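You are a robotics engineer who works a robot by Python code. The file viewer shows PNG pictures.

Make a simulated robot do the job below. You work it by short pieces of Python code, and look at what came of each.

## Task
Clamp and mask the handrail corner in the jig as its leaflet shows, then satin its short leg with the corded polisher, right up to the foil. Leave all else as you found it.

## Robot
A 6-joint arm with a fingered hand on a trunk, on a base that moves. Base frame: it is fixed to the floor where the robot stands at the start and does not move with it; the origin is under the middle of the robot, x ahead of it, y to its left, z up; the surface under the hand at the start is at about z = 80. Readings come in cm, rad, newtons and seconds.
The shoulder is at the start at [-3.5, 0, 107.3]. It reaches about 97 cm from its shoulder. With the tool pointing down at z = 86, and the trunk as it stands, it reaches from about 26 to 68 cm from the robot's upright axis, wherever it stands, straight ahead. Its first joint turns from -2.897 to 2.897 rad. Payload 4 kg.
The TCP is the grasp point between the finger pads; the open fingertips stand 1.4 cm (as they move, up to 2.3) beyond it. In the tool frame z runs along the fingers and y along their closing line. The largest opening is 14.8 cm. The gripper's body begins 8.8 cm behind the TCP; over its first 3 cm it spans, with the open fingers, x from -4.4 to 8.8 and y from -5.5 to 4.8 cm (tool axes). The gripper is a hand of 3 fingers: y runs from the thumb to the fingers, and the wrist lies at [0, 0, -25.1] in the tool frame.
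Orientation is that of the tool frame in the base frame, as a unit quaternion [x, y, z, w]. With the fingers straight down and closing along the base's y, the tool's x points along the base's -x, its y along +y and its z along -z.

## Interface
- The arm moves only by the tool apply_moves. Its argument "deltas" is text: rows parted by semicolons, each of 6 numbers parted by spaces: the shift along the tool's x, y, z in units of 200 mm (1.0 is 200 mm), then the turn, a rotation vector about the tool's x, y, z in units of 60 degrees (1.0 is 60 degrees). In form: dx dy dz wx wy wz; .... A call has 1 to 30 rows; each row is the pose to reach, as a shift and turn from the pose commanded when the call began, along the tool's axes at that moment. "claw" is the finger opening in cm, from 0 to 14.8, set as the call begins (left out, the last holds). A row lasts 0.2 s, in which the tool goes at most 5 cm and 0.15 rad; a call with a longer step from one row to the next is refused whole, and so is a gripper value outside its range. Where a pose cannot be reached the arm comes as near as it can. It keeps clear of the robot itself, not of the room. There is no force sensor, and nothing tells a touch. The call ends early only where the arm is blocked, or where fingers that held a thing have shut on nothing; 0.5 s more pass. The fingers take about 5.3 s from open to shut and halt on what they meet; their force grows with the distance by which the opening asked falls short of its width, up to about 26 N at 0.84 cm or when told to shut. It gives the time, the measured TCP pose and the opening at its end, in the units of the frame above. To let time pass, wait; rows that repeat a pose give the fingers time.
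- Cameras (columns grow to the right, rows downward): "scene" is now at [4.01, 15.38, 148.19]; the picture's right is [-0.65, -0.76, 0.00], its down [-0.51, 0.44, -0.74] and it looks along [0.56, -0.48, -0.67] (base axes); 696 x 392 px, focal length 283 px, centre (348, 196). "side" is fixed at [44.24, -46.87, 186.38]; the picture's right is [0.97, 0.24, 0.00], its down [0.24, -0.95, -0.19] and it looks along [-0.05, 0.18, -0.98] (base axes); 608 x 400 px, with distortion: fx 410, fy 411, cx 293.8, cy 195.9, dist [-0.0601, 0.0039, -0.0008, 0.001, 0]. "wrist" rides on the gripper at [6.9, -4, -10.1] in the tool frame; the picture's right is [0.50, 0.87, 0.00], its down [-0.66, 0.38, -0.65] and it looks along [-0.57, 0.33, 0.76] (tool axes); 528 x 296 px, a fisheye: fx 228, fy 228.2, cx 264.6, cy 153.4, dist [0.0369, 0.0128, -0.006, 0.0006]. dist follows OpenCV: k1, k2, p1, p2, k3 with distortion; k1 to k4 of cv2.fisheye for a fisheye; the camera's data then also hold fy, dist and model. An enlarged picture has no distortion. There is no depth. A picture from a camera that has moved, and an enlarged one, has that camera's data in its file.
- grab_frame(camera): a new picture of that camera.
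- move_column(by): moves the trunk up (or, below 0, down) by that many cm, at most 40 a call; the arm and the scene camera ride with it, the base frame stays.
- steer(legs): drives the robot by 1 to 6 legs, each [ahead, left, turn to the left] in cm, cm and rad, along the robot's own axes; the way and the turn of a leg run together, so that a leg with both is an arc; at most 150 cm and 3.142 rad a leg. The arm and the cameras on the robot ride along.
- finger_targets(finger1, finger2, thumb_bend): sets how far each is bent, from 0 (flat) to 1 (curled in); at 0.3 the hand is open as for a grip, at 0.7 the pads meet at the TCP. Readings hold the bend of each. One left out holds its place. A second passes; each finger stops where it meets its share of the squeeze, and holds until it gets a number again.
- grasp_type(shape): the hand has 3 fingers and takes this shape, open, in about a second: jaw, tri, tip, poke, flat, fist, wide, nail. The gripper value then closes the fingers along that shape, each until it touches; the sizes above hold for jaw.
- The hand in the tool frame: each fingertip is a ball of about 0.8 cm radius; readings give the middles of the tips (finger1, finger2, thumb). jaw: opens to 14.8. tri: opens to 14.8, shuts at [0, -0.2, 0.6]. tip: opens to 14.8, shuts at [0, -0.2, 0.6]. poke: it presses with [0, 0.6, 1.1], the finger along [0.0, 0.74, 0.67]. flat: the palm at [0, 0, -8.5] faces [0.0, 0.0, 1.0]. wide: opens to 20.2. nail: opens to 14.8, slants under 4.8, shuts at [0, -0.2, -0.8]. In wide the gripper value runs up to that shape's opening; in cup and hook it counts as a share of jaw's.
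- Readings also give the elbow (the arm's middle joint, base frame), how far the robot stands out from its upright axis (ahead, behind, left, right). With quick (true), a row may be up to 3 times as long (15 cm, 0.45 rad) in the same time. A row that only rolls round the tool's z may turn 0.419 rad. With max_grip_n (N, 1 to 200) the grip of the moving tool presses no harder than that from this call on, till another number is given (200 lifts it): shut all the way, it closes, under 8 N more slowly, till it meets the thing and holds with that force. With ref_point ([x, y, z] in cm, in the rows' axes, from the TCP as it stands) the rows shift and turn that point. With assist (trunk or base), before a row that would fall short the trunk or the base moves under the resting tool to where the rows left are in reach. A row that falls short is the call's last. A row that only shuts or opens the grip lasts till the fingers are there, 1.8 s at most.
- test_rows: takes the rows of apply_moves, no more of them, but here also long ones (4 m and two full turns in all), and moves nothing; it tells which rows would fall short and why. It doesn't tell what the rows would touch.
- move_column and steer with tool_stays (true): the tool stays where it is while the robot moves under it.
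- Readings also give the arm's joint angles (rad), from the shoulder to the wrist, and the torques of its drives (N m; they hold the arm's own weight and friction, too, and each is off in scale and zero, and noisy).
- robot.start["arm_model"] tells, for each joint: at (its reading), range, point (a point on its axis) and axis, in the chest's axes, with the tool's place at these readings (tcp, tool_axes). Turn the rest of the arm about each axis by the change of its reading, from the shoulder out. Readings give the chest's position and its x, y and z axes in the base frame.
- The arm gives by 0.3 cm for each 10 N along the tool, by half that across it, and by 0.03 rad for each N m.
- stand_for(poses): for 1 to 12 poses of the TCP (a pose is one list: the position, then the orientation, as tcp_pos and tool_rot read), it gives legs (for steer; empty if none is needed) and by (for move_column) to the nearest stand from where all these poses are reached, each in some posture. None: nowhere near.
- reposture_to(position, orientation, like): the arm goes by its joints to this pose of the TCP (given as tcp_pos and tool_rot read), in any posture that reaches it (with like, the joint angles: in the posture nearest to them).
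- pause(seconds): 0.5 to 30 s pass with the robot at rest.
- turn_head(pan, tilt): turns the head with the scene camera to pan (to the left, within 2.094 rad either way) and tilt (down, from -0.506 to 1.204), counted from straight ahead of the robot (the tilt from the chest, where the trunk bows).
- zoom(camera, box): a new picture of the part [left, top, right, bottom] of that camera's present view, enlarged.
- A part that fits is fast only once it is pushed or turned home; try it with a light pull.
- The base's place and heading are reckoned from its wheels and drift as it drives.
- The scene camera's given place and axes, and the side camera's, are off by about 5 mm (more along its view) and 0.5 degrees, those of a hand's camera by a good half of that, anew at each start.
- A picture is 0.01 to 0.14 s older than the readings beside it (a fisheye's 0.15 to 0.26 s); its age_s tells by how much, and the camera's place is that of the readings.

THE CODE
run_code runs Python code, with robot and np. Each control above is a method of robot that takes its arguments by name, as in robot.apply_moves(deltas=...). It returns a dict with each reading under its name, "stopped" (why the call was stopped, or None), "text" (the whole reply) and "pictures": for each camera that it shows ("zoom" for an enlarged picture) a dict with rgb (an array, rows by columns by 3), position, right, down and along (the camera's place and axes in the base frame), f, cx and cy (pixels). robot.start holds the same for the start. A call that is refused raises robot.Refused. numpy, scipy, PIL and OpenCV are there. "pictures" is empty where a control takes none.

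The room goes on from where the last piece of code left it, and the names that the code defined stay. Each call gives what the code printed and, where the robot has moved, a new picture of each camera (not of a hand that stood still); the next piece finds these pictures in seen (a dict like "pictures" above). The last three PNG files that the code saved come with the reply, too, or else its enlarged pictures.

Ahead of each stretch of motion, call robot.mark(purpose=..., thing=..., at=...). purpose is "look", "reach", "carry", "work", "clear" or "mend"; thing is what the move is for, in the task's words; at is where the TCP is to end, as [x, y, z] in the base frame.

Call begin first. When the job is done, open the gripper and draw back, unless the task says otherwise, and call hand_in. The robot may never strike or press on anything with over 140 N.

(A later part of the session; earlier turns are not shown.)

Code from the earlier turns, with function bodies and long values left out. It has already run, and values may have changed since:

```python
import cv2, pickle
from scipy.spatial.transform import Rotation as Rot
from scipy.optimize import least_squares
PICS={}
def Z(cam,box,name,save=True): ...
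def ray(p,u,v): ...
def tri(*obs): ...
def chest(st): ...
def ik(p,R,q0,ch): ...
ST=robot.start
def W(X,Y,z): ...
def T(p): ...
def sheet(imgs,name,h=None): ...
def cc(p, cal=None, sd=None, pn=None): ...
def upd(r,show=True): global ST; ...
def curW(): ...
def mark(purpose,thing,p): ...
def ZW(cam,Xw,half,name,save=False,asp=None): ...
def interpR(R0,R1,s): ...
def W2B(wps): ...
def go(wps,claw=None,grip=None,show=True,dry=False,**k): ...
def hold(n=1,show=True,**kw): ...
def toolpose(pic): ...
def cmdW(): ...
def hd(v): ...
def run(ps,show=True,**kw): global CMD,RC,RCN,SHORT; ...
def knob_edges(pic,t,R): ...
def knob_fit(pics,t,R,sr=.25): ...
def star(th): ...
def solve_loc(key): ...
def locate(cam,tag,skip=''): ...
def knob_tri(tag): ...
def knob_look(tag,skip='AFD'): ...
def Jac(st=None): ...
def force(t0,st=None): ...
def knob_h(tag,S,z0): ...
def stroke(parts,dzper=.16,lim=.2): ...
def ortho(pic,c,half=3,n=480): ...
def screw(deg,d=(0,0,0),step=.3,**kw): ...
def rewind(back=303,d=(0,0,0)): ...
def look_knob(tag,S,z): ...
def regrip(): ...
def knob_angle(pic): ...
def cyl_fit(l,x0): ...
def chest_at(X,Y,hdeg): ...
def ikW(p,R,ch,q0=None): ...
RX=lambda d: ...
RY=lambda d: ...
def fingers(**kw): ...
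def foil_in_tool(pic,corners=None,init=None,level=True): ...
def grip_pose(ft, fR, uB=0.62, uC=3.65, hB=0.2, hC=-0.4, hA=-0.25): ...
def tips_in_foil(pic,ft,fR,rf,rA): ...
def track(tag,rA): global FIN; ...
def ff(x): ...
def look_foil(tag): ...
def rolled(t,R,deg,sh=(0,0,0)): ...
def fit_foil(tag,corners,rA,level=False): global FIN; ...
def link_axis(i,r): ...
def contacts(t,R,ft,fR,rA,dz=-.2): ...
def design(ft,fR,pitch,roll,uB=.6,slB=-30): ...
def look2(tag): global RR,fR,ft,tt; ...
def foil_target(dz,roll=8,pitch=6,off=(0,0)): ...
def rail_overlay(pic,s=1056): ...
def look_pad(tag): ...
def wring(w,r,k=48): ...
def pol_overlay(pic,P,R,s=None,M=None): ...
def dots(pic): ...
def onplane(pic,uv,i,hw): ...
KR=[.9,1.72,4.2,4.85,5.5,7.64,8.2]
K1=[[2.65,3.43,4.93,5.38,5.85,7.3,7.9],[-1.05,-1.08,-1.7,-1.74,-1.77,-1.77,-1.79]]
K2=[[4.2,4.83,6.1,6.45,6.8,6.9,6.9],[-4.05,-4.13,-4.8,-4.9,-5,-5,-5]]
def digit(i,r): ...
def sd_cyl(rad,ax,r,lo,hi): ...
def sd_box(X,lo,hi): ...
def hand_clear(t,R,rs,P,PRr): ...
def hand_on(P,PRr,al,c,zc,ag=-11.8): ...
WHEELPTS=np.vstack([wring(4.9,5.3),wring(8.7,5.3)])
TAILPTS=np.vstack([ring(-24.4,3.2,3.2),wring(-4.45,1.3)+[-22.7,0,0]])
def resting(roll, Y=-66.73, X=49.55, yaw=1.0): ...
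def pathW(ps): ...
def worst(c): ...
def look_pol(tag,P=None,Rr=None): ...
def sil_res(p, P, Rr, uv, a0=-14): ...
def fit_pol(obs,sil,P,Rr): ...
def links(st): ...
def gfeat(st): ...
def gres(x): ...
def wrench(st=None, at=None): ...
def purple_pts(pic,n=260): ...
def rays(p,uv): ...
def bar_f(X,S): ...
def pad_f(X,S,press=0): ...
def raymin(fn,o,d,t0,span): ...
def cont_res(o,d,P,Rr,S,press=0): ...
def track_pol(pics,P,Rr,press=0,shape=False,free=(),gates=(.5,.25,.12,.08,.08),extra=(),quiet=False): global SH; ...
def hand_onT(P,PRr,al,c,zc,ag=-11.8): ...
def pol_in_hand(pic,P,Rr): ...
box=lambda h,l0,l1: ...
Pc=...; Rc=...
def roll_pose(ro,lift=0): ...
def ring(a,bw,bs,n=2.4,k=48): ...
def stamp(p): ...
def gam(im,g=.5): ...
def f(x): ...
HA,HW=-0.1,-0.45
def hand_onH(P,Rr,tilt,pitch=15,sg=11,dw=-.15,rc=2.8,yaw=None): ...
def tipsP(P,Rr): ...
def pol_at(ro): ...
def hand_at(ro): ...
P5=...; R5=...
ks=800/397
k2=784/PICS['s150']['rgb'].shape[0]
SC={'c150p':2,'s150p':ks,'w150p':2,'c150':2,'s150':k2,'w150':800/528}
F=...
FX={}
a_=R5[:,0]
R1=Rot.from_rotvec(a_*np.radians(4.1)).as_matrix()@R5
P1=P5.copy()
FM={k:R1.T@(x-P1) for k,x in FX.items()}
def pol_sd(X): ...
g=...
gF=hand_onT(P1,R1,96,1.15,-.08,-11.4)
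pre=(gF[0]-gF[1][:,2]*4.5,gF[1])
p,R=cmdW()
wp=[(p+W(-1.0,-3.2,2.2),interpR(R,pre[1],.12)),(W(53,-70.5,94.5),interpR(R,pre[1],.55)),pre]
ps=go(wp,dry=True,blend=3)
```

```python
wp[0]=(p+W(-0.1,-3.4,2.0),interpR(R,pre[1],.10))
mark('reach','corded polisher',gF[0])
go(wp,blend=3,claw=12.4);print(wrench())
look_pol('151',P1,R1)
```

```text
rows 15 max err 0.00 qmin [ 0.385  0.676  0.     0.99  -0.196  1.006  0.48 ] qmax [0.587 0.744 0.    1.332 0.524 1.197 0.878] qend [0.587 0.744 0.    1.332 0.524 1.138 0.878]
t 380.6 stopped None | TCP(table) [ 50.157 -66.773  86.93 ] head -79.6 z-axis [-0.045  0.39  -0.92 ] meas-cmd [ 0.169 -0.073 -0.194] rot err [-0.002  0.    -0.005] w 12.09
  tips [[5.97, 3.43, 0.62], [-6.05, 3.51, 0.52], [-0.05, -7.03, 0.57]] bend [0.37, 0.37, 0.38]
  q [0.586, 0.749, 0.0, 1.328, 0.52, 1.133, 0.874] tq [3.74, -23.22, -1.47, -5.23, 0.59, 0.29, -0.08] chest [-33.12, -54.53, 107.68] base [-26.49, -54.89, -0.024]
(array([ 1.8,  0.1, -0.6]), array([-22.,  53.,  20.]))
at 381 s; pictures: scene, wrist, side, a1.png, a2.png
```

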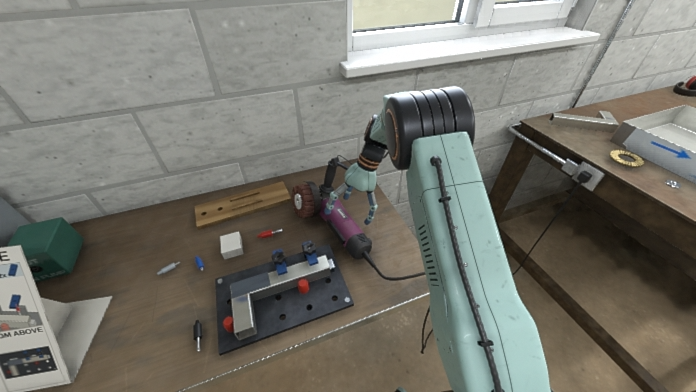

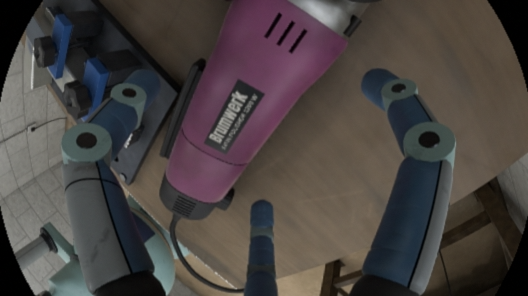

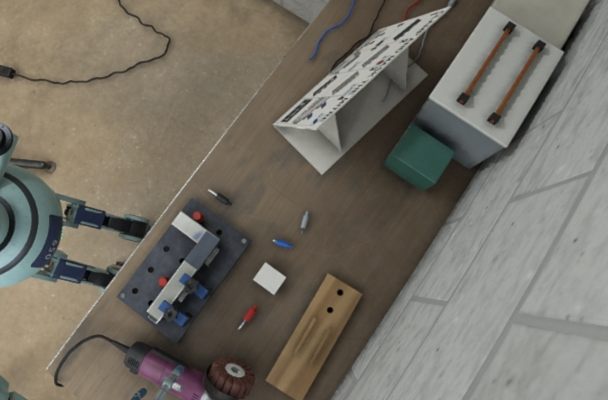

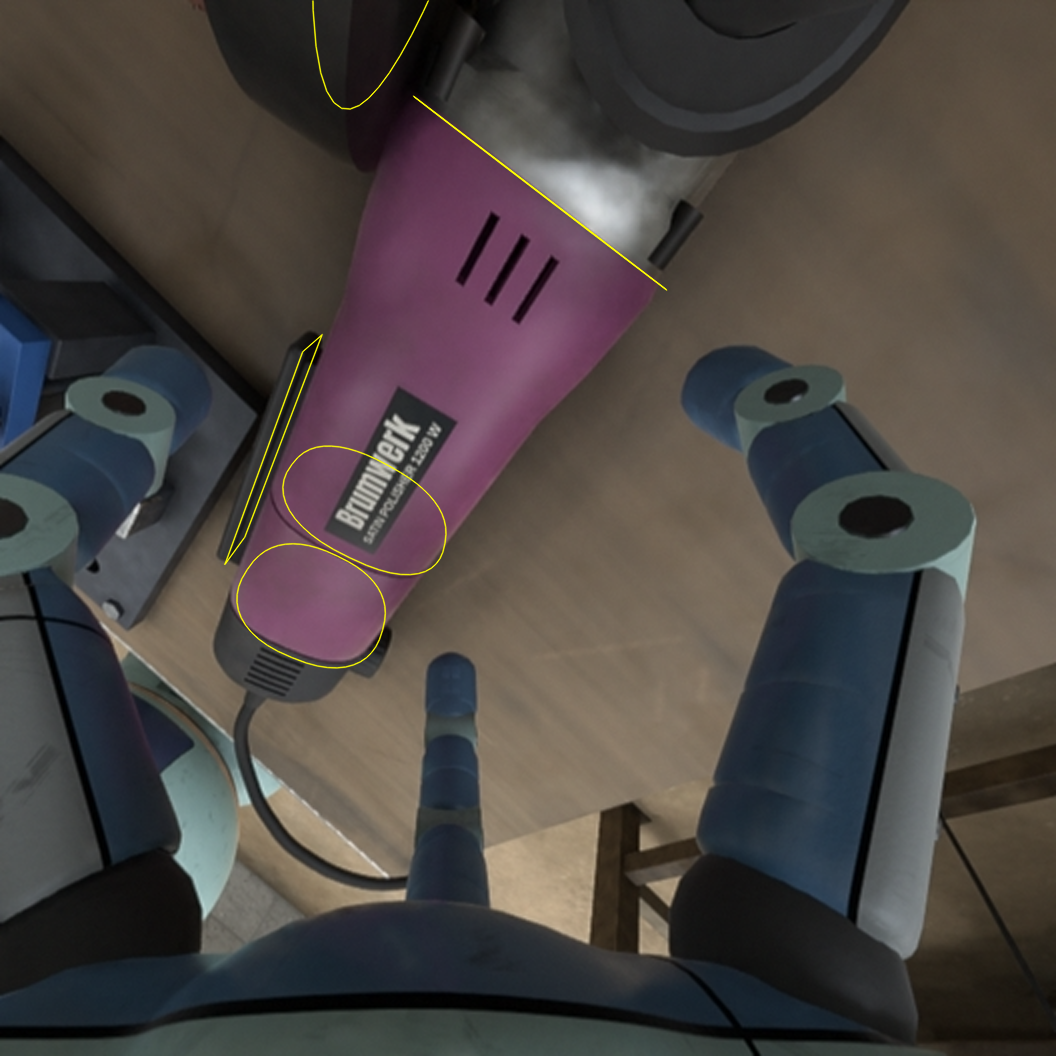

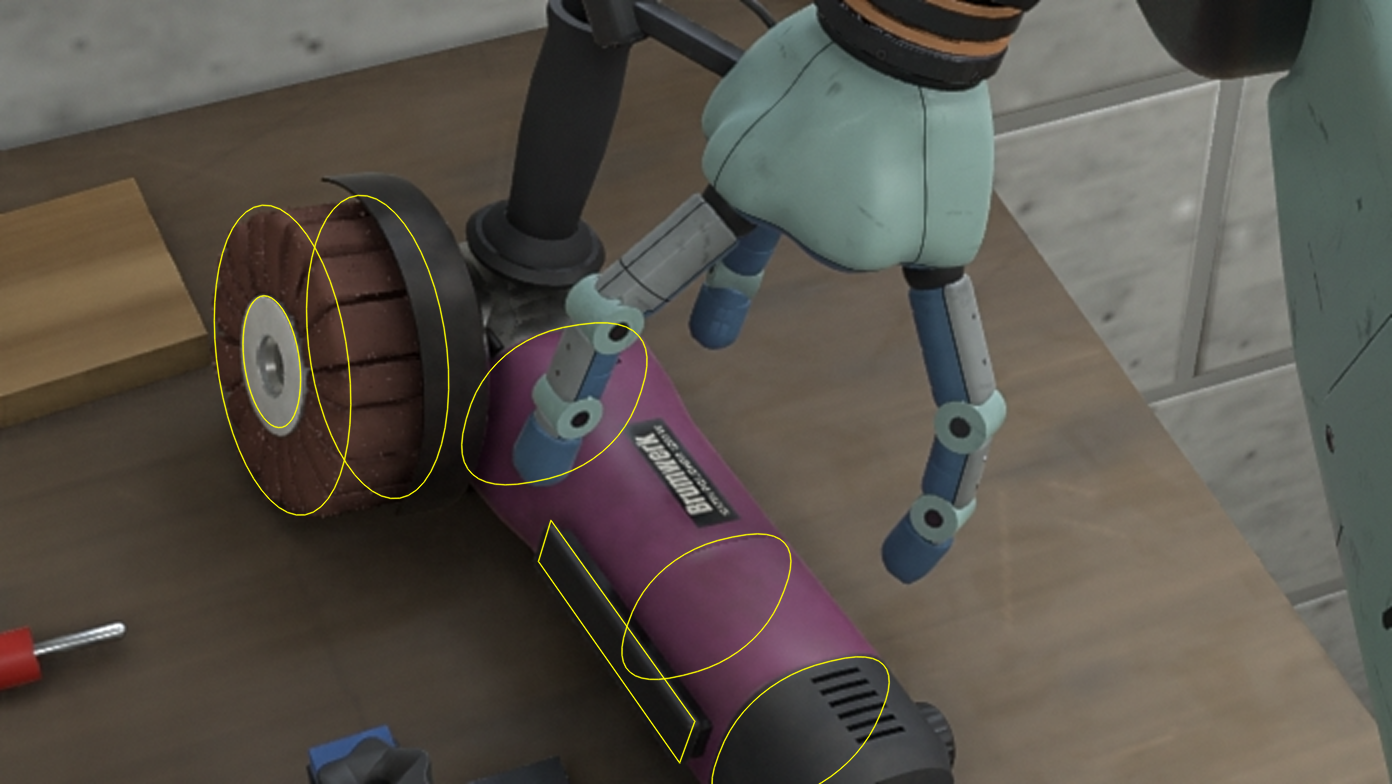

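```python
z1=ZW('scene',P1+R1@[-14,0,3],42,'c151l');z2=ZW('side',P1+R1@[-14,2,3],42,'s151l');z3=stamp(Z('wrist',[150,0,380,230],'w151l',False))
sheet([gam(z1['rgb'],.6)],'a1',784);sheet([gam(z2['rgb'],.6)],'a2',z2['rgb'].shape[0]*2);sheet([gam(z3['rgb'],.6)],'a3',1056)
```

```text
at 381 s; pictures: a1.png, a2.png, a3.png
```

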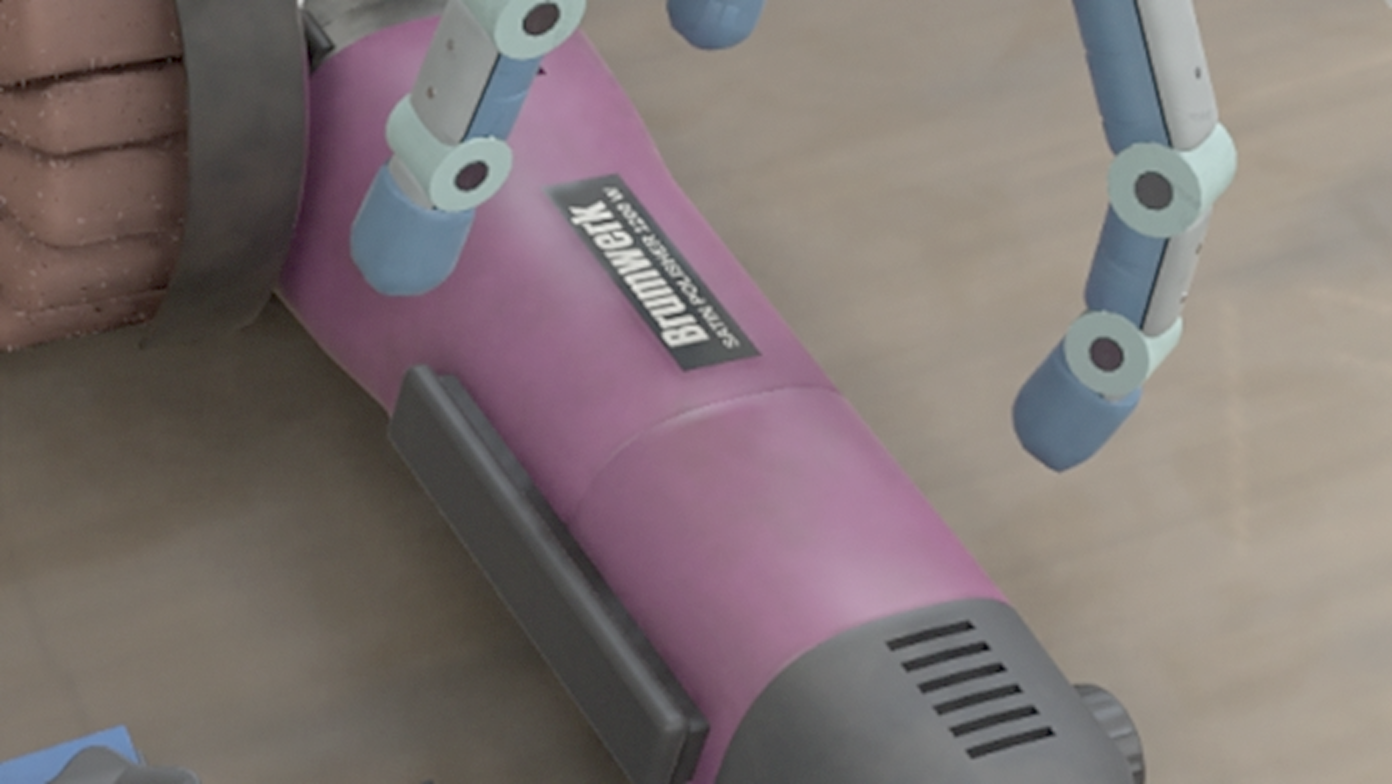

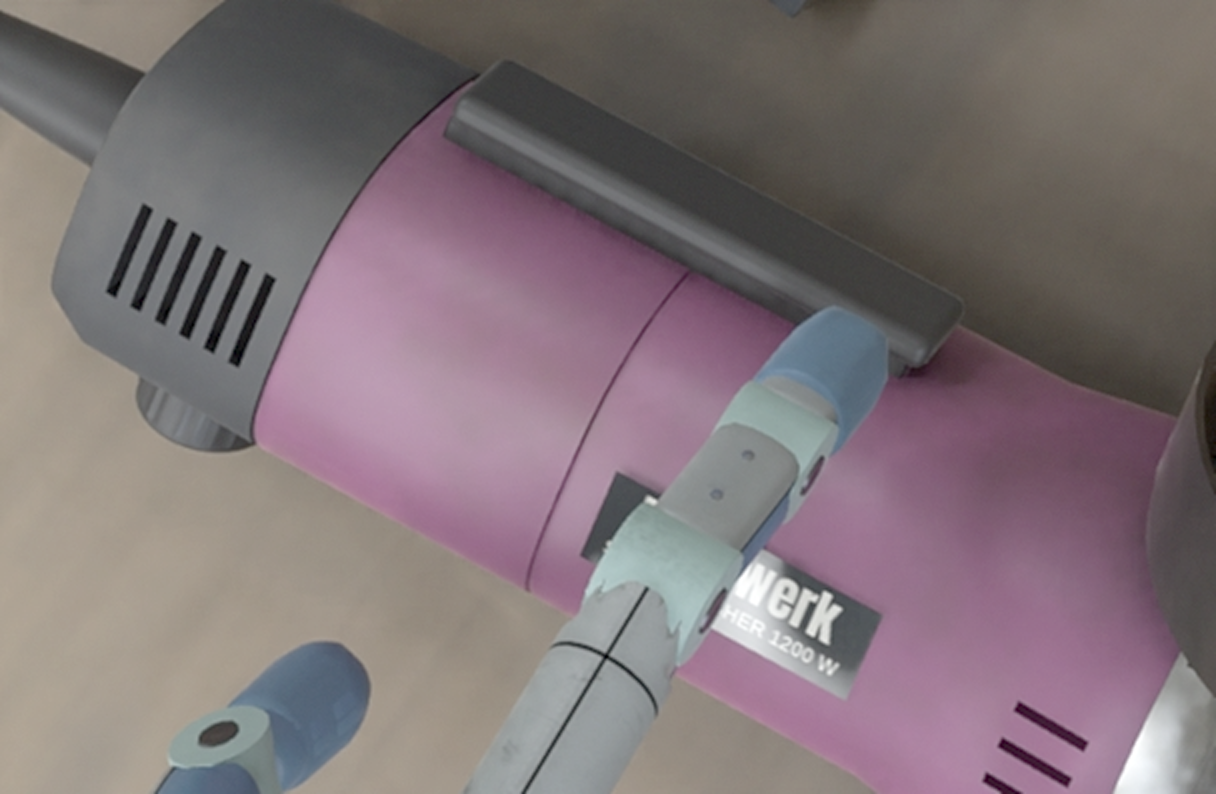

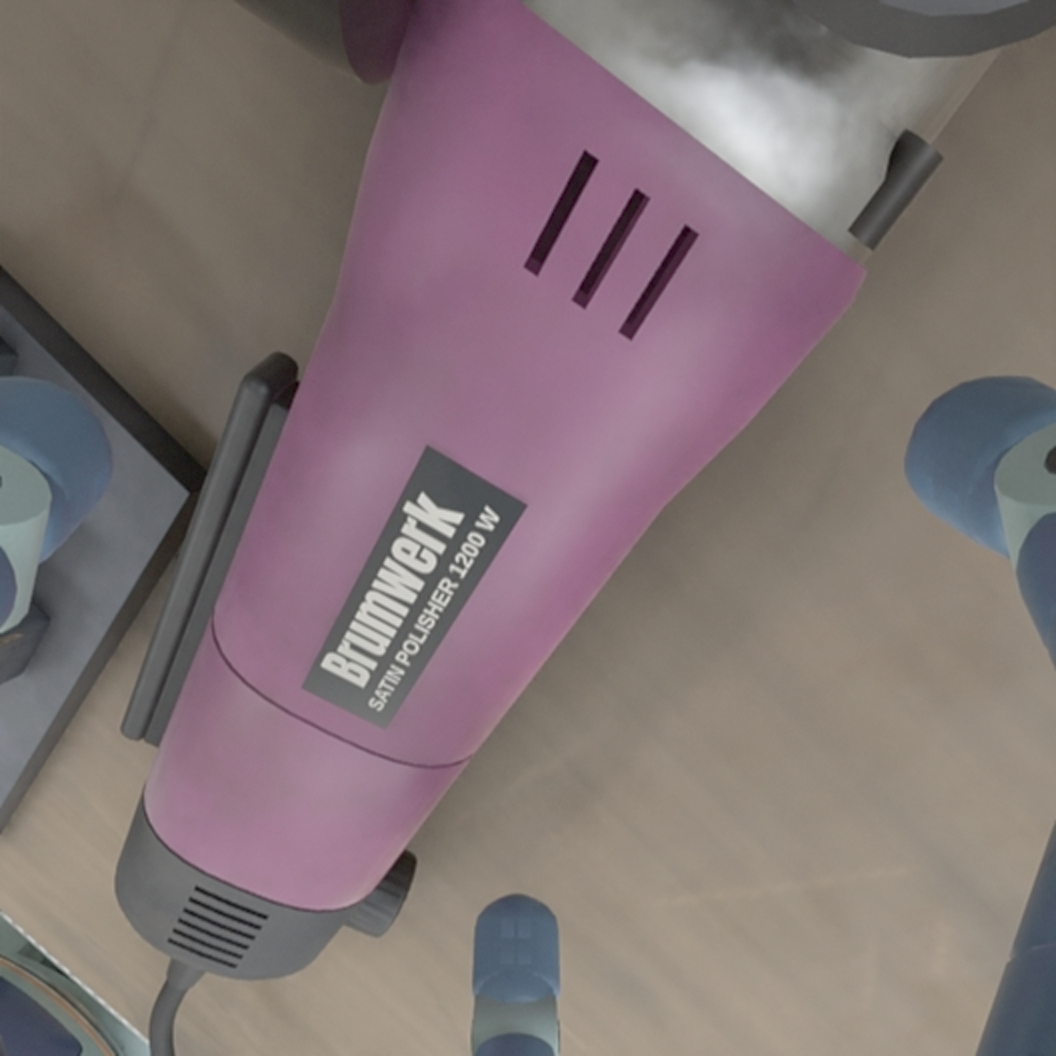

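```python
SC.update({'c151l':2,'s151l':2,'w151l':2})
F['LrB']+=[('c151l',686,372),('s151l',617,471),('w151l',302,687)];F['LrS']+=[('c151l',763,355),('s151l',580,556),('w151l',386,729)]
F['LfB']=[('c151l',548,188),('s151l',883,613),('w150p',690,682),('w151l',428,445)];F['LfS']=[('c151l',618,174),('s151l',847,700),('w150p',758,776),('w151l',527,505)]
F['Bfu']+=[('w151l',289,409)];F['Pfu']+=[('w151l',249,378)];F['Pru']+=[('w151l',122,730)]
F['v1f']=[('s151l',1086,745),('w150p',918,678),('w151l',592,154)];F['v1r']=[('s151l',1017,707),('w150p',843,683),('w151l',531,271)]
F['v2f']=[('s151l',1069,781),('w150p',936,720),('w151l',643,192)];F['v2r']=[('s151l',1000,742),('w150p',865,724),('w151l',579,304)]
F['v3f']=[('w150p',950,758),('w151l',692,230)];F['v3r']=[('s151l',985,778),('w150p',886,762),('w151l',625,336)]
F['r1a']=[('c151l',889,646),('s151l',271,278),('w151l',196,887)];F['r1b']=[('c151l',972,625),('s151l',234,364),('w151l',268,915)]
F['r6a']=[('c151l',970,753),('s151l',148,207),('w151l',168,942)];F['r6b']=[('c151l',1053,732),('s151l',112,294),('w151l',236,967)]
def shifted(n,y):
    q=dict(cc(n));Q=Rot.from_rotvec(y[3:]).as_matrix();q.update(position=q['position']+y[:3],right=Q@q['right'],down=Q@q['down'],along=Q@q['along']);return q
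def ba(x,ret=False):
    C={n:cc(n) for n in SC};C['w150p']=shifted('w150p',x[:6]);C['w151l']=shifted('w151l',x[6:]);out=[];X={}
    for k,o in F.items():
        ob=[(C[n],u/SC[n]-.25,v/SC[n]-.25) for n,u,v in o];X[k]=tri(*ob)[0]
        for q in ob: oo,d=ray(*q);out.append(np.cross(X[k]-oo,d)/(.02 if k[0] in 'Lvr' else .08))
    if ret: return X,np.concatenate(out)
    return np.r_[np.concatenate(out),x/np.tile([.2,.2,.2,.006,.006,.006],2)]
s=least_squares(ba,np.zeros(12));FX,r=ba(s.x,True);print(s.x,np.sqrt((r**2).mean()))
FM={k:R1.T@(x-P1) for k,x in FX.items()};print({k:v.round(2).tolist() for k,v in FM.items()})
# polisher pose as the hand camera sees it
Q=Rot.from_rotvec(s.x[9:]).as_matrix();c0=cc('w151l')['position'];Pw=c0+Q.T@(P1-c0-s.x[6:9]);Rw=Q.T@R1
PIN=pol_in_hand('w151l',Pw,Rw);pol_in_hand('w151l',P1,R1)
REF=('w151l',Pw,Rw)
def pproj(p,X):
    X=np.atleast_2d(X)-p['position'];z=X@p['along'];return np.c_[p['cx']+p['f']*(X@p['right'])/z,p['cy']+p['f']*(X@p['down'])/z]
FK=[k for k in FM if k[0] in 'Lvr']
def patchimg(p,P,Rr,k,half,res):
    e1=FM['v2f']-FM['v2r'] if k[0]=='v' else np.array([1.,0,0]);e1=e1/np.linalg.norm(e1);e2=np.array([0,1.,0]);g=np.arange(-half,half+1)*res
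    U,V=np.meshgrid(g,g);X=FM[k]+U.reshape(-1,1)*e1+V.reshape(-1,1)*e2;uv=pproj(p,P+X@Rr.T).astype(np.float32)
    return cv2.remap(p['rgb'],uv[:,0].reshape(U.shape),uv[:,1].reshape(U.shape),cv2.INTER_LINEAR),e1,e2
def feat_track(pic,P,Rr,quiet=False):
    p=cc(pic);pr=cc(REF[0])
    for half,srch,res in [(22,25,.06),(22,12,.04),(22,6,.025)]:
        ob=[]
        for k in FK:
            rs=res*(2 if k[0]=='r' else 1);A,e1,e2=patchimg(pr,REF[1],REF[2],k,half,rs);B,_,_=patchimg(p,P,Rr,k,half+srch,rs)
            m=cv2.matchTemplate(B,A,cv2.TM_CCOEFF_NORMED);j,i=np.unravel_index(m.argmax(),m.shape)
            if m.max()<.6 or min(i,j)==0 or max(i,j)==2*srch: continue
            sp=lambda a,b,c:(a-c)/(2*(a-2*b+c)+1e-9)
            du=(i-srch+sp(*m[j,i-1:i+2]))*rs;dv=(j-srch+sp(*m[j-1:j+2,i]))*rs;ob.append((k,pproj(p,P+Rr@(FM[k]+du*e1+dv*e2))[0]))
        X=np.array([FM[k] for k,_ in ob]);uv=np.array([u for _,u in ob]);c0=np.array([-11.4,0,0])
        def un(x): Q=Rr@Rot.from_rotvec(x[3:]).as_matrix();return P+Rr@c0+x[:3]-Q@c0,Q
        def f(x): Pp,Q=un(x);return np.r_[(pproj(p,Pp+X@Q.T)-uv).ravel(),x*[.3,.3,.3,2,2,2]]
        s=least_squares(f,np.zeros(6),loss='soft_l1');P,Rr=un(s.x)
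    if not quiet: print('features',len(ob),'px res %.2f'%np.sqrt((s.fun[:-6]**2).mean()),'axis@grip',T(P-Rr[:,0]*11.8),'a',T(Rr[:,0]),'roll %.1f'%np.degrees(np.arctan2(Rr[2,2],Rr[2,1])))
    return P,Rr
P2,R2=feat_track('w151',P1+W(.3,.3,.2),R1);pol_in_hand('w151',P2,R2)
P2,R2=feat_track('w150p',P1,R1)
```

```text
[ 0.027 -0.116 -0.051  0.001  0.002 -0.003  0.13  -0.1    0.048 -0.002  0.008  0.008] 0.5224728302158611
{'LrB': [-14.23, 0.96, 3.16], 'LrS': [-14.22, -0.71, 3.2], 'LfB': [-9.09, 0.94, 3.14], 'LfS': [-9.06, -0.69, 3.2], 'Bfu': [-10.89, 3.24, 0.66], 'Bru': [-20.03, 3.17, 0.74], 'Pfu': [-10.68, 4.03, 0.81], 'Pfl': [-10.68, 4.14, -0.63], 'Pru': [-19.88, 4.02, 0.83], 'Prl': [-19.94, 4.01, -0.81], 'hub': [-0.1, 8.89, -0.04], 'v1f': [-4.96, 0.84, 3.43], 'v1r': [-6.33, 0.84, 3.4], 'v2f': [-4.96, 0.13, 3.45], 'v2r': [-6.33, 0.13, 3.39], 'v3f': [-4.96, -0.57, 3.51], 'v3r': [-6.32, -0.58, 3.41], 'r1a': [-21.12, 0.99, 3.08], 'r1b': [-21.11, -0.75, 3.07], 'r6a': [-23.64, 1.0, 3.06], 'r6b': [-23.63, -0.76, 3.03]}
in hand: a_g -11.24 alpha 95.6 c 1.41 zc 4.65 pitch -0.6 yaw -0.4
in hand: a_g -11.31 alpha 95.8 c 1.28 zc 4.50 pitch 0.0 yaw -0.2
features 14 px res 0.07 axis@grip [ 49.164 -63.784  83.416] a [0.987 0.158 0.029] roll 72.3
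in hand: a_g -11.24 alpha 95.3 c 1.44 zc 4.66 pitch -0.6 yaw -0.5
features 10 px res 0.32 axis@grip [ 49.211 -63.87   83.581] a [0.985 0.169 0.027] roll 72.3
at 381 s; pictures: none, as the robot has not moved
```

```python
p,R=cmdW()
wp=[(p+R@[-.1,-.3,3.6],R),(p+R@[-.13,-.8,4.55],R)]
go(wp,v=1.5,blend=.6,grip=3);print(wrench())
def inhand(tag,show=True):
    global PIN,Pc,Rc
    look_pol(tag);t,R=toolpose('w'+tag)
    Pc,Rc=feat_track('w'+tag,t+R@PIN[0],R@PIN[1]);PIN=pol_in_hand('w'+tag,Pc,Rc)
    print('tips in polisher frame',((np.array(ST['fingertips'])-PIN[0])@PIN[1]).round(2).tolist(),'wheel low %.2f'%(Pc+WHEELPTS@Rc.T)[:,2].min(),'tail low %.2f'%(Pc+TAILPTS@Rc.T)[:,2].min(),'tips z',(t+np.array(ST['fingertips'])@R.T)[:,2].round(2))
t,R=curW();PIN=(R.T@(Pw-t),R.T@Rw)
inhand('152')
```

```text
rows 5 max err 0.00 qmin [0.543 0.749 0.    1.337 0.527 1.043 0.864] qmax [0.583 0.778 0.    1.384 0.554 1.126 0.876] qend [0.543 0.778 0.    1.384 0.554 1.043 0.864]
t 382.1 stopped None | TCP(table) [ 49.673 -64.132  83.27 ] head -79.7 z-axis [-0.042  0.387 -0.921] meas-cmd [0.15  0.082 0.014] rot err [-0.006  0.003 -0.004] w 12.13
  tips [[6.14, 3.67, 0.61], [-6.05, 3.51, 0.52], [-0.05, -7.03, 0.57]] bend [0.36, 0.37, 0.38]
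  q [0.539, 0.78, 0.0, 1.382, 0.55, 1.035, 0.866] tq [1.95, -23.32, -1.48, -4.52, 0.77, 0.58, -0.12] chest [-33.13, -54.54, 107.68] base [-26.49, -54.9, -0.024]
(array([ 2.9, -2.7, -0.8]), array([ 4., 72., 22.]))
features 10 px res 0.31 axis@grip [ 49.214 -63.945  83.624] a [0.985 0.168 0.03 ] roll 72.1
in hand: a_g -11.39 alpha 94.9 c 0.43 zc -0.13 pitch -0.3 yaw 0.1
tips in polisher frame [[-5.26, -4.03, -1.12], [-17.45, -3.87, -0.96], [-11.44, 6.63, -0.13]] wheel low 80.44 tail low 79.96 tips z [81.52 81.36 85.55]
at 382 s; pictures: scene, wrist, side, a1.png, a2.png
```

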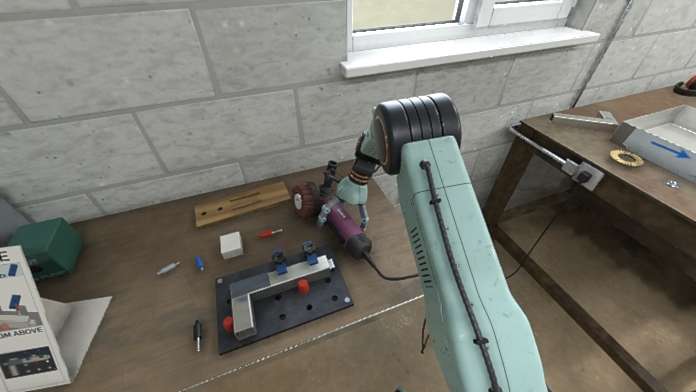

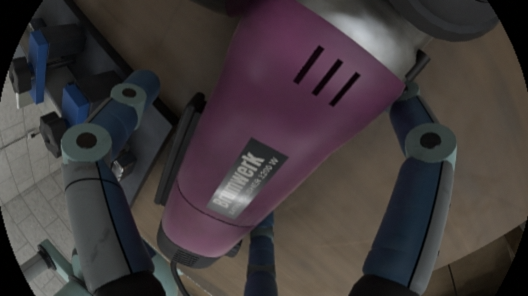

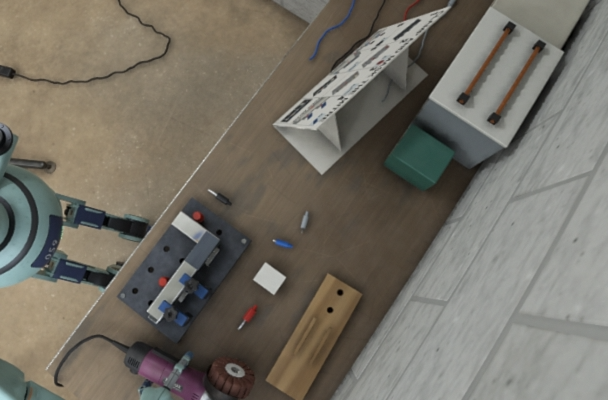

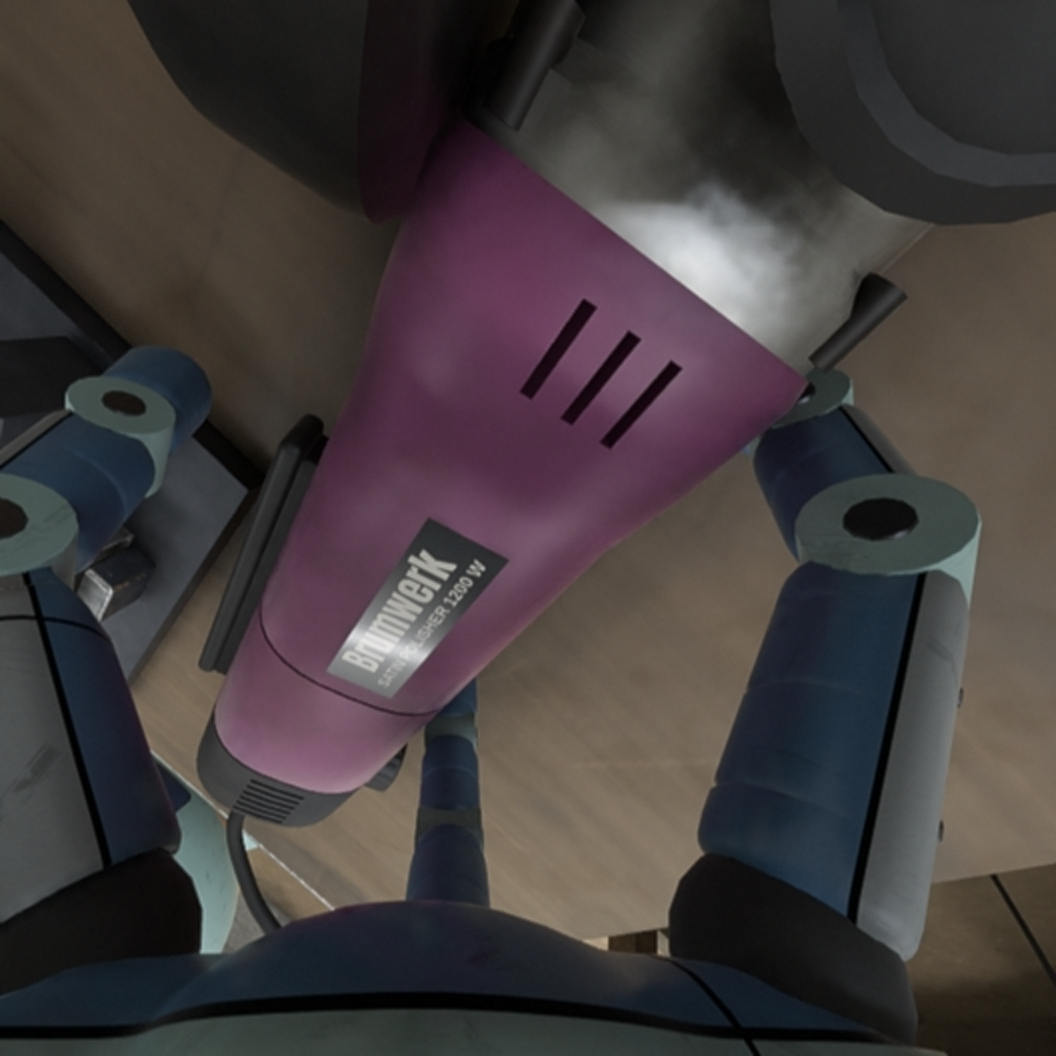

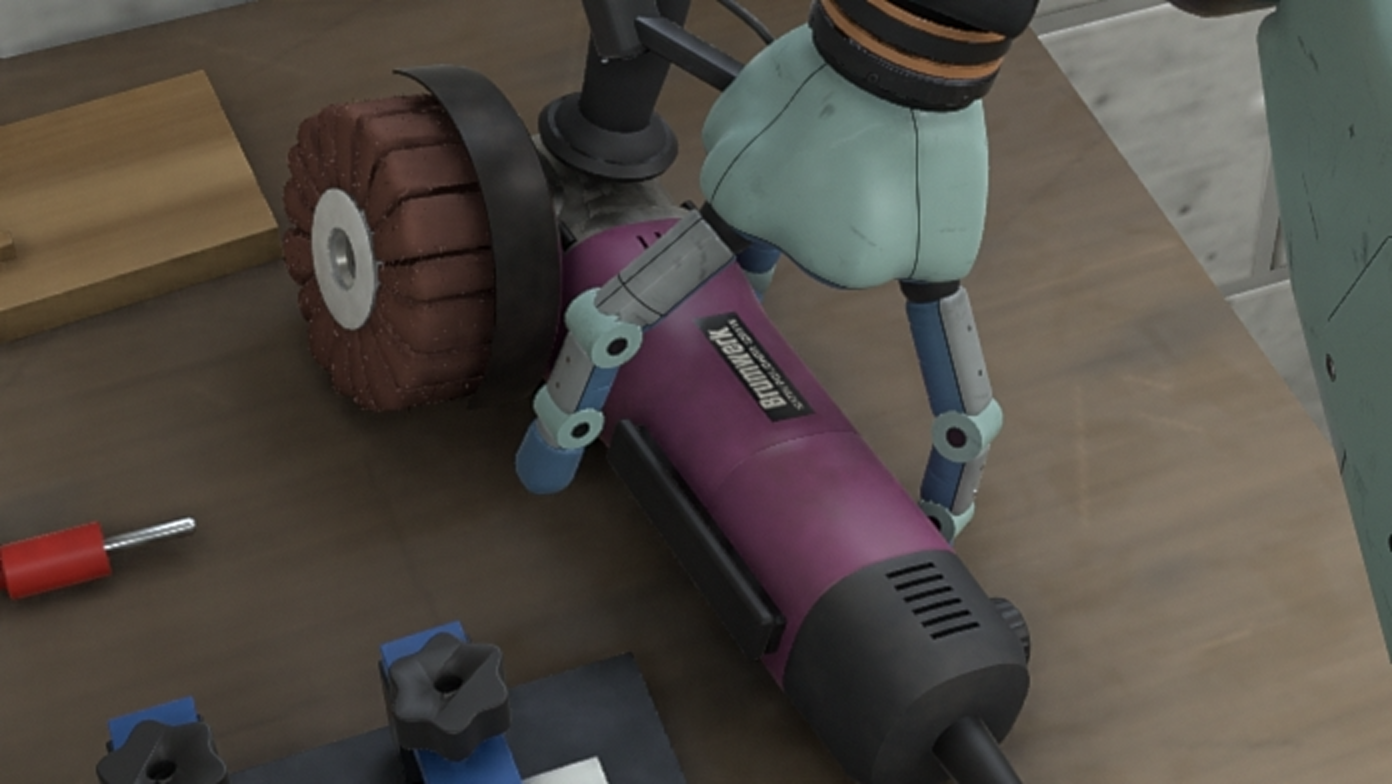

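```python
fingers(thumb_bend=.66);print(wrench())
inhand('153')
```

```text
t 383.4 stopped None | TCP(table) [ 49.653 -64.107  83.26 ] head -79.7 z-axis [-0.044  0.386 -0.921] meas-cmd [0.13  0.106 0.004] rot err [-0.006  0.001 -0.004] w 9.58
  tips [[6.12, 3.75, 0.53], [-6.05, 3.51, 0.52], [0.03, -5.46, 0.78]] bend [0.36, 0.37, 0.39]
  q [0.538, 0.78, 0.0, 1.382, 0.55, 1.037, 0.867] tq [2.18, -22.73, -1.54, -5.06, 0.8, 0.69, -0.17] chest [-33.12, -54.54, 107.68] base [-26.49, -54.89, -0.024]
(array([-1.1, -1.3,  0.1]), array([-48., -27., -22.]))
features 10 px res 0.36 axis@grip [ 49.22  -64.003  83.626] a [0.985 0.168 0.028] roll 72.0
in hand: a_g -11.40 alpha 94.8 c 0.36 zc -0.17 pitch -0.2 yaw 0.1
tips in polisher frame [[-5.29, -4.04, -1.07], [-17.46, -3.79, -0.99], [-11.37, 5.16, -0.52]] wheel low 80.43 tail low 79.98 tips z [81.54 81.35 84.74]
at 383 s; pictures: scene, wrist, side, a1.png, a2.png
```

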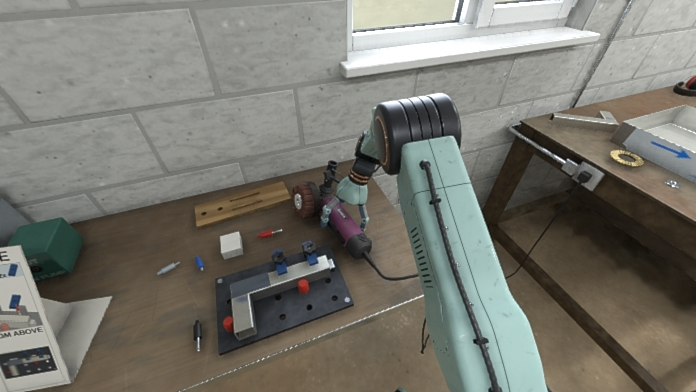

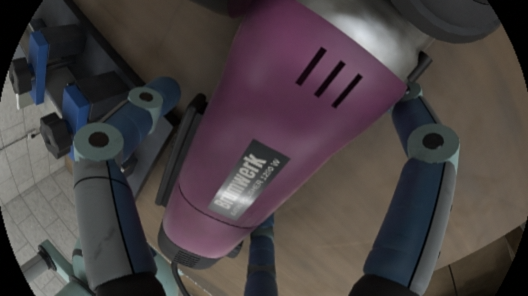

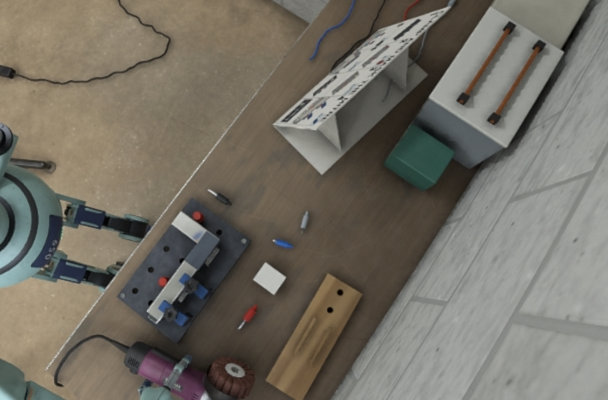

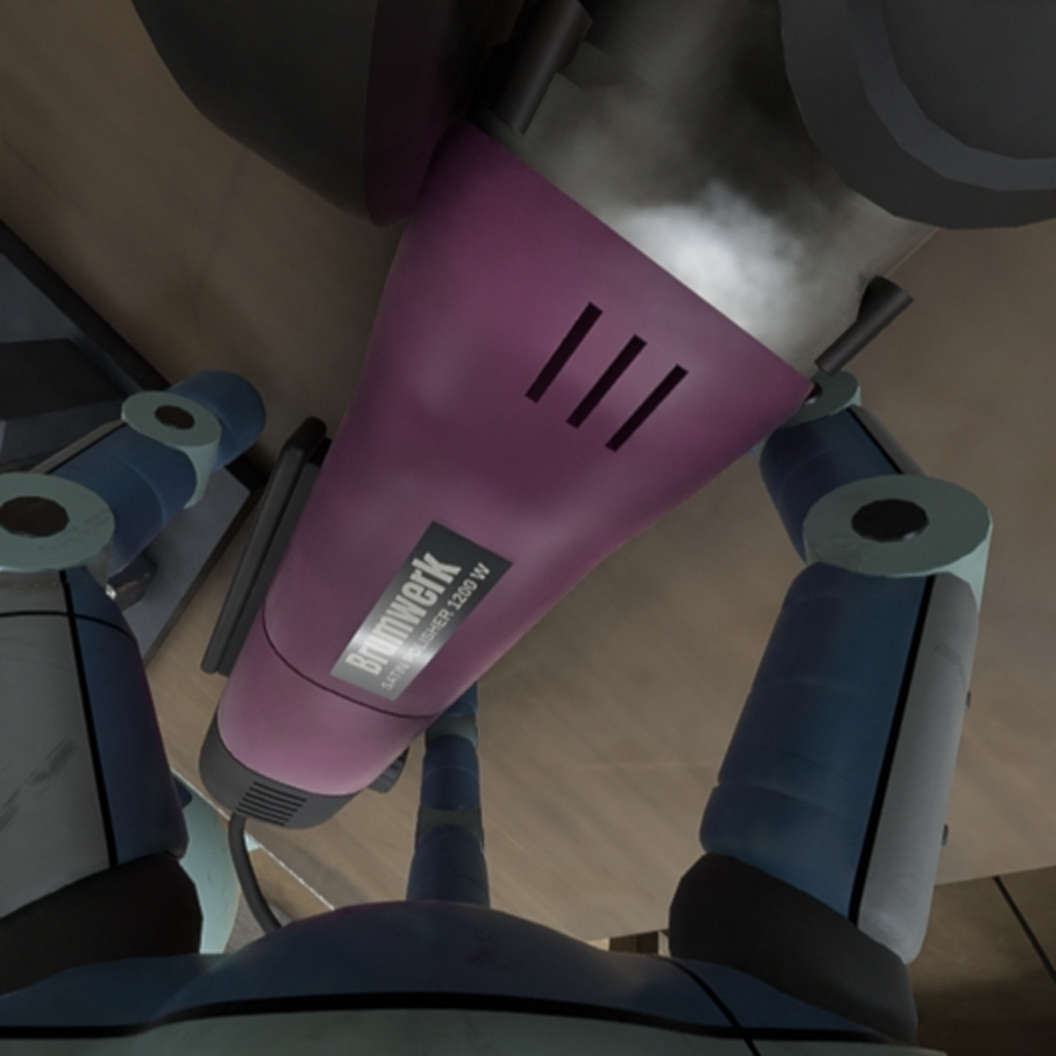

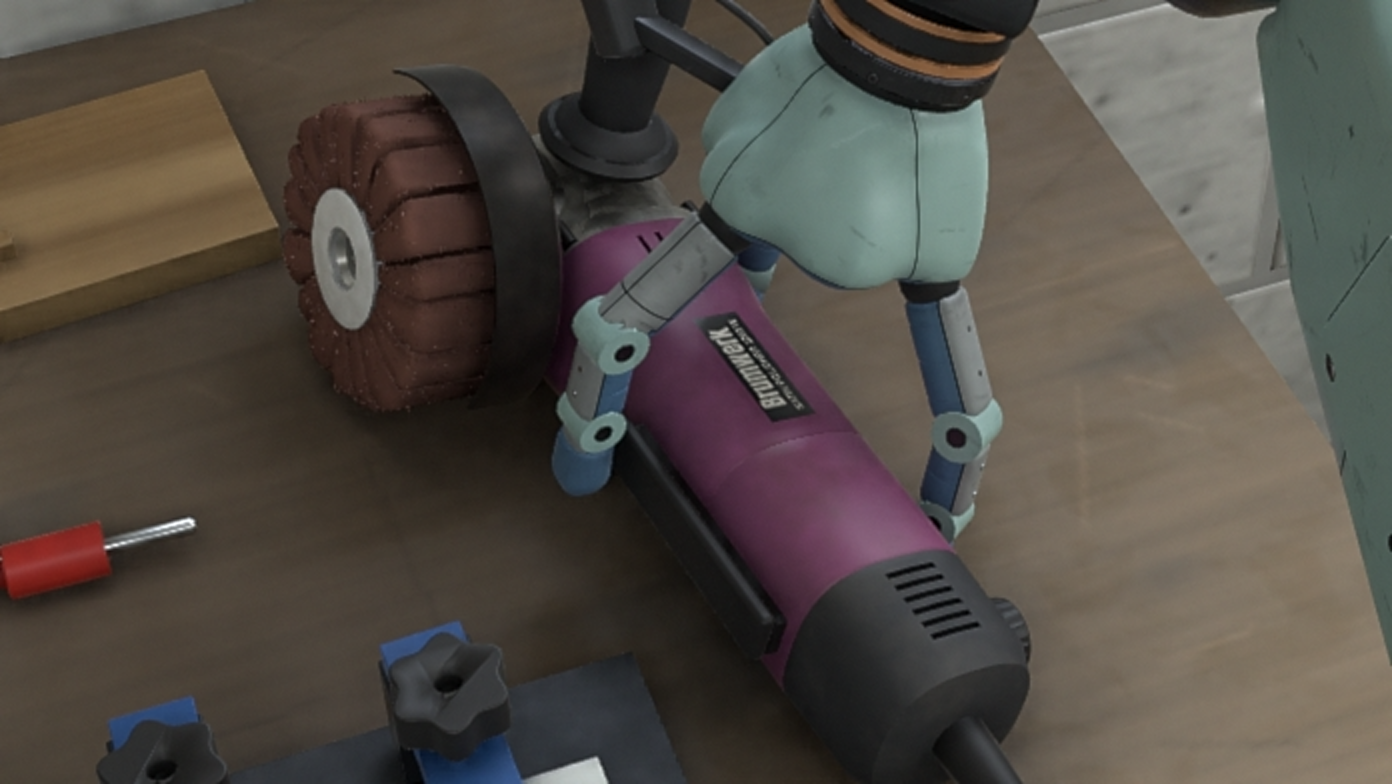

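```python
def refresh():
    r=robot.grab_frame(camera='wrist');print([k for k in r if k not in('pictures','text')][:4])
    if 'fingertips' in r: upd(r);print(wrench())
refresh();inhand('154')
```

```text
['stopped', 'taken']
features 10 px res 0.28 axis@grip [ 49.222 -64.003  83.628] a [0.985 0.169 0.029] roll 71.9
in hand: a_g -11.40 alpha 94.7 c 0.36 zc -0.17 pitch -0.2 yaw 0.2
tips in polisher frame [[-5.3, -4.06, -1.07], [-17.46, -3.79, -0.98], [-11.36, 5.16, -0.53]] wheel low 80.46 tail low 79.97 tips z [81.54 81.35 84.74]
at 383 s; pictures: a1.png, a2.png
```

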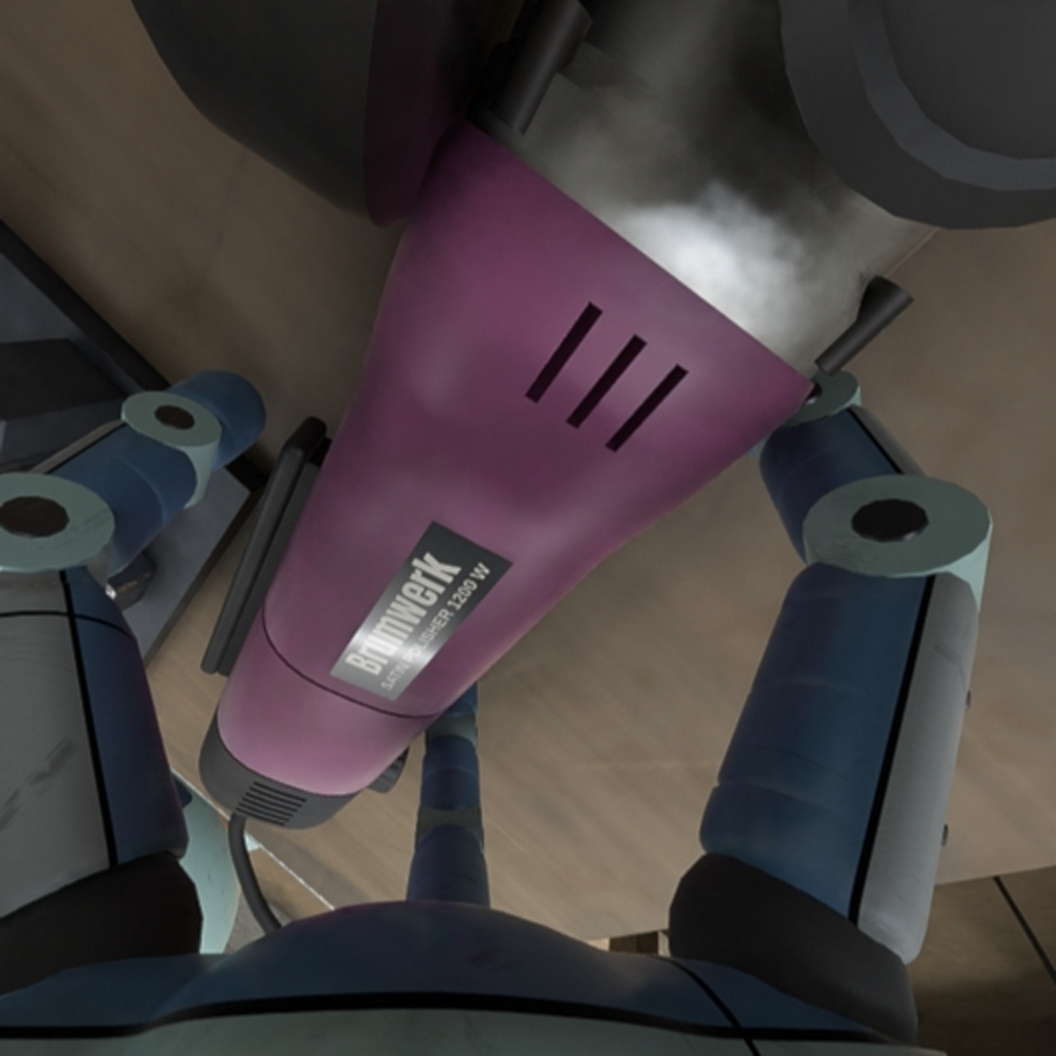

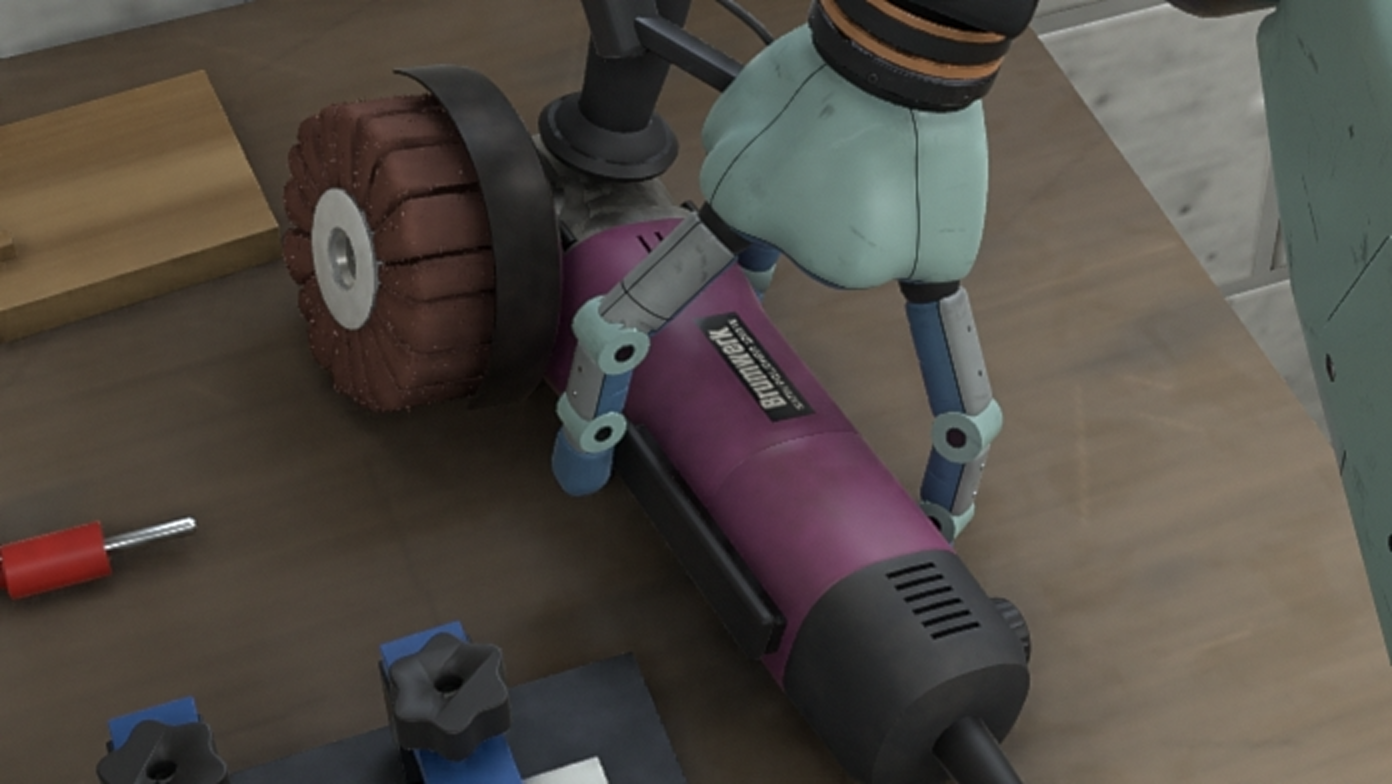

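```python
hold(1,grip=4.5);print(wrench())
inhand('155')
```

```text
t 384.2 stopped None | TCP(table) [ 49.727 -63.993  83.14 ] head -79.7 z-axis [-0.042  0.389 -0.92 ] meas-cmd [ 0.203  0.221 -0.116] rot err [-0.004  0.003 -0.004] w 9.04
  tips [[6.14, 3.77, 0.45], [-5.97, 3.62, 0.66], [-0.01, -4.9, 0.81]] bend [0.36, 0.36, 0.4]
  q [0.538, 0.78, 0.0, 1.382, 0.552, 1.037, 0.866] tq [3.53, -21.85, -1.55, -4.43, 0.38, 0.23, -0.19] chest [-33.13, -54.51, 107.68] base [-26.49, -54.89, -0.024]
(array([1.1, 0.5, 1.8]), array([-42.,  39.,   3.]))
features 10 px res 0.29 axis@grip [ 49.24  -63.983  83.605] a [0.985 0.169 0.03 ] roll 71.6
in hand: a_g -11.40 alpha 94.5 c 0.31 zc -0.18 pitch -0.3 yaw 0.2
tips in polisher frame [[-5.28, -4.04, -0.97], [-17.39, -3.83, -1.11], [-11.4, 4.65, -0.62]] wheel low 80.48 tail low 79.93 tips z [81.6  81.17 84.49]
at 384 s; pictures: scene, wrist, side, a1.png, a2.png
```

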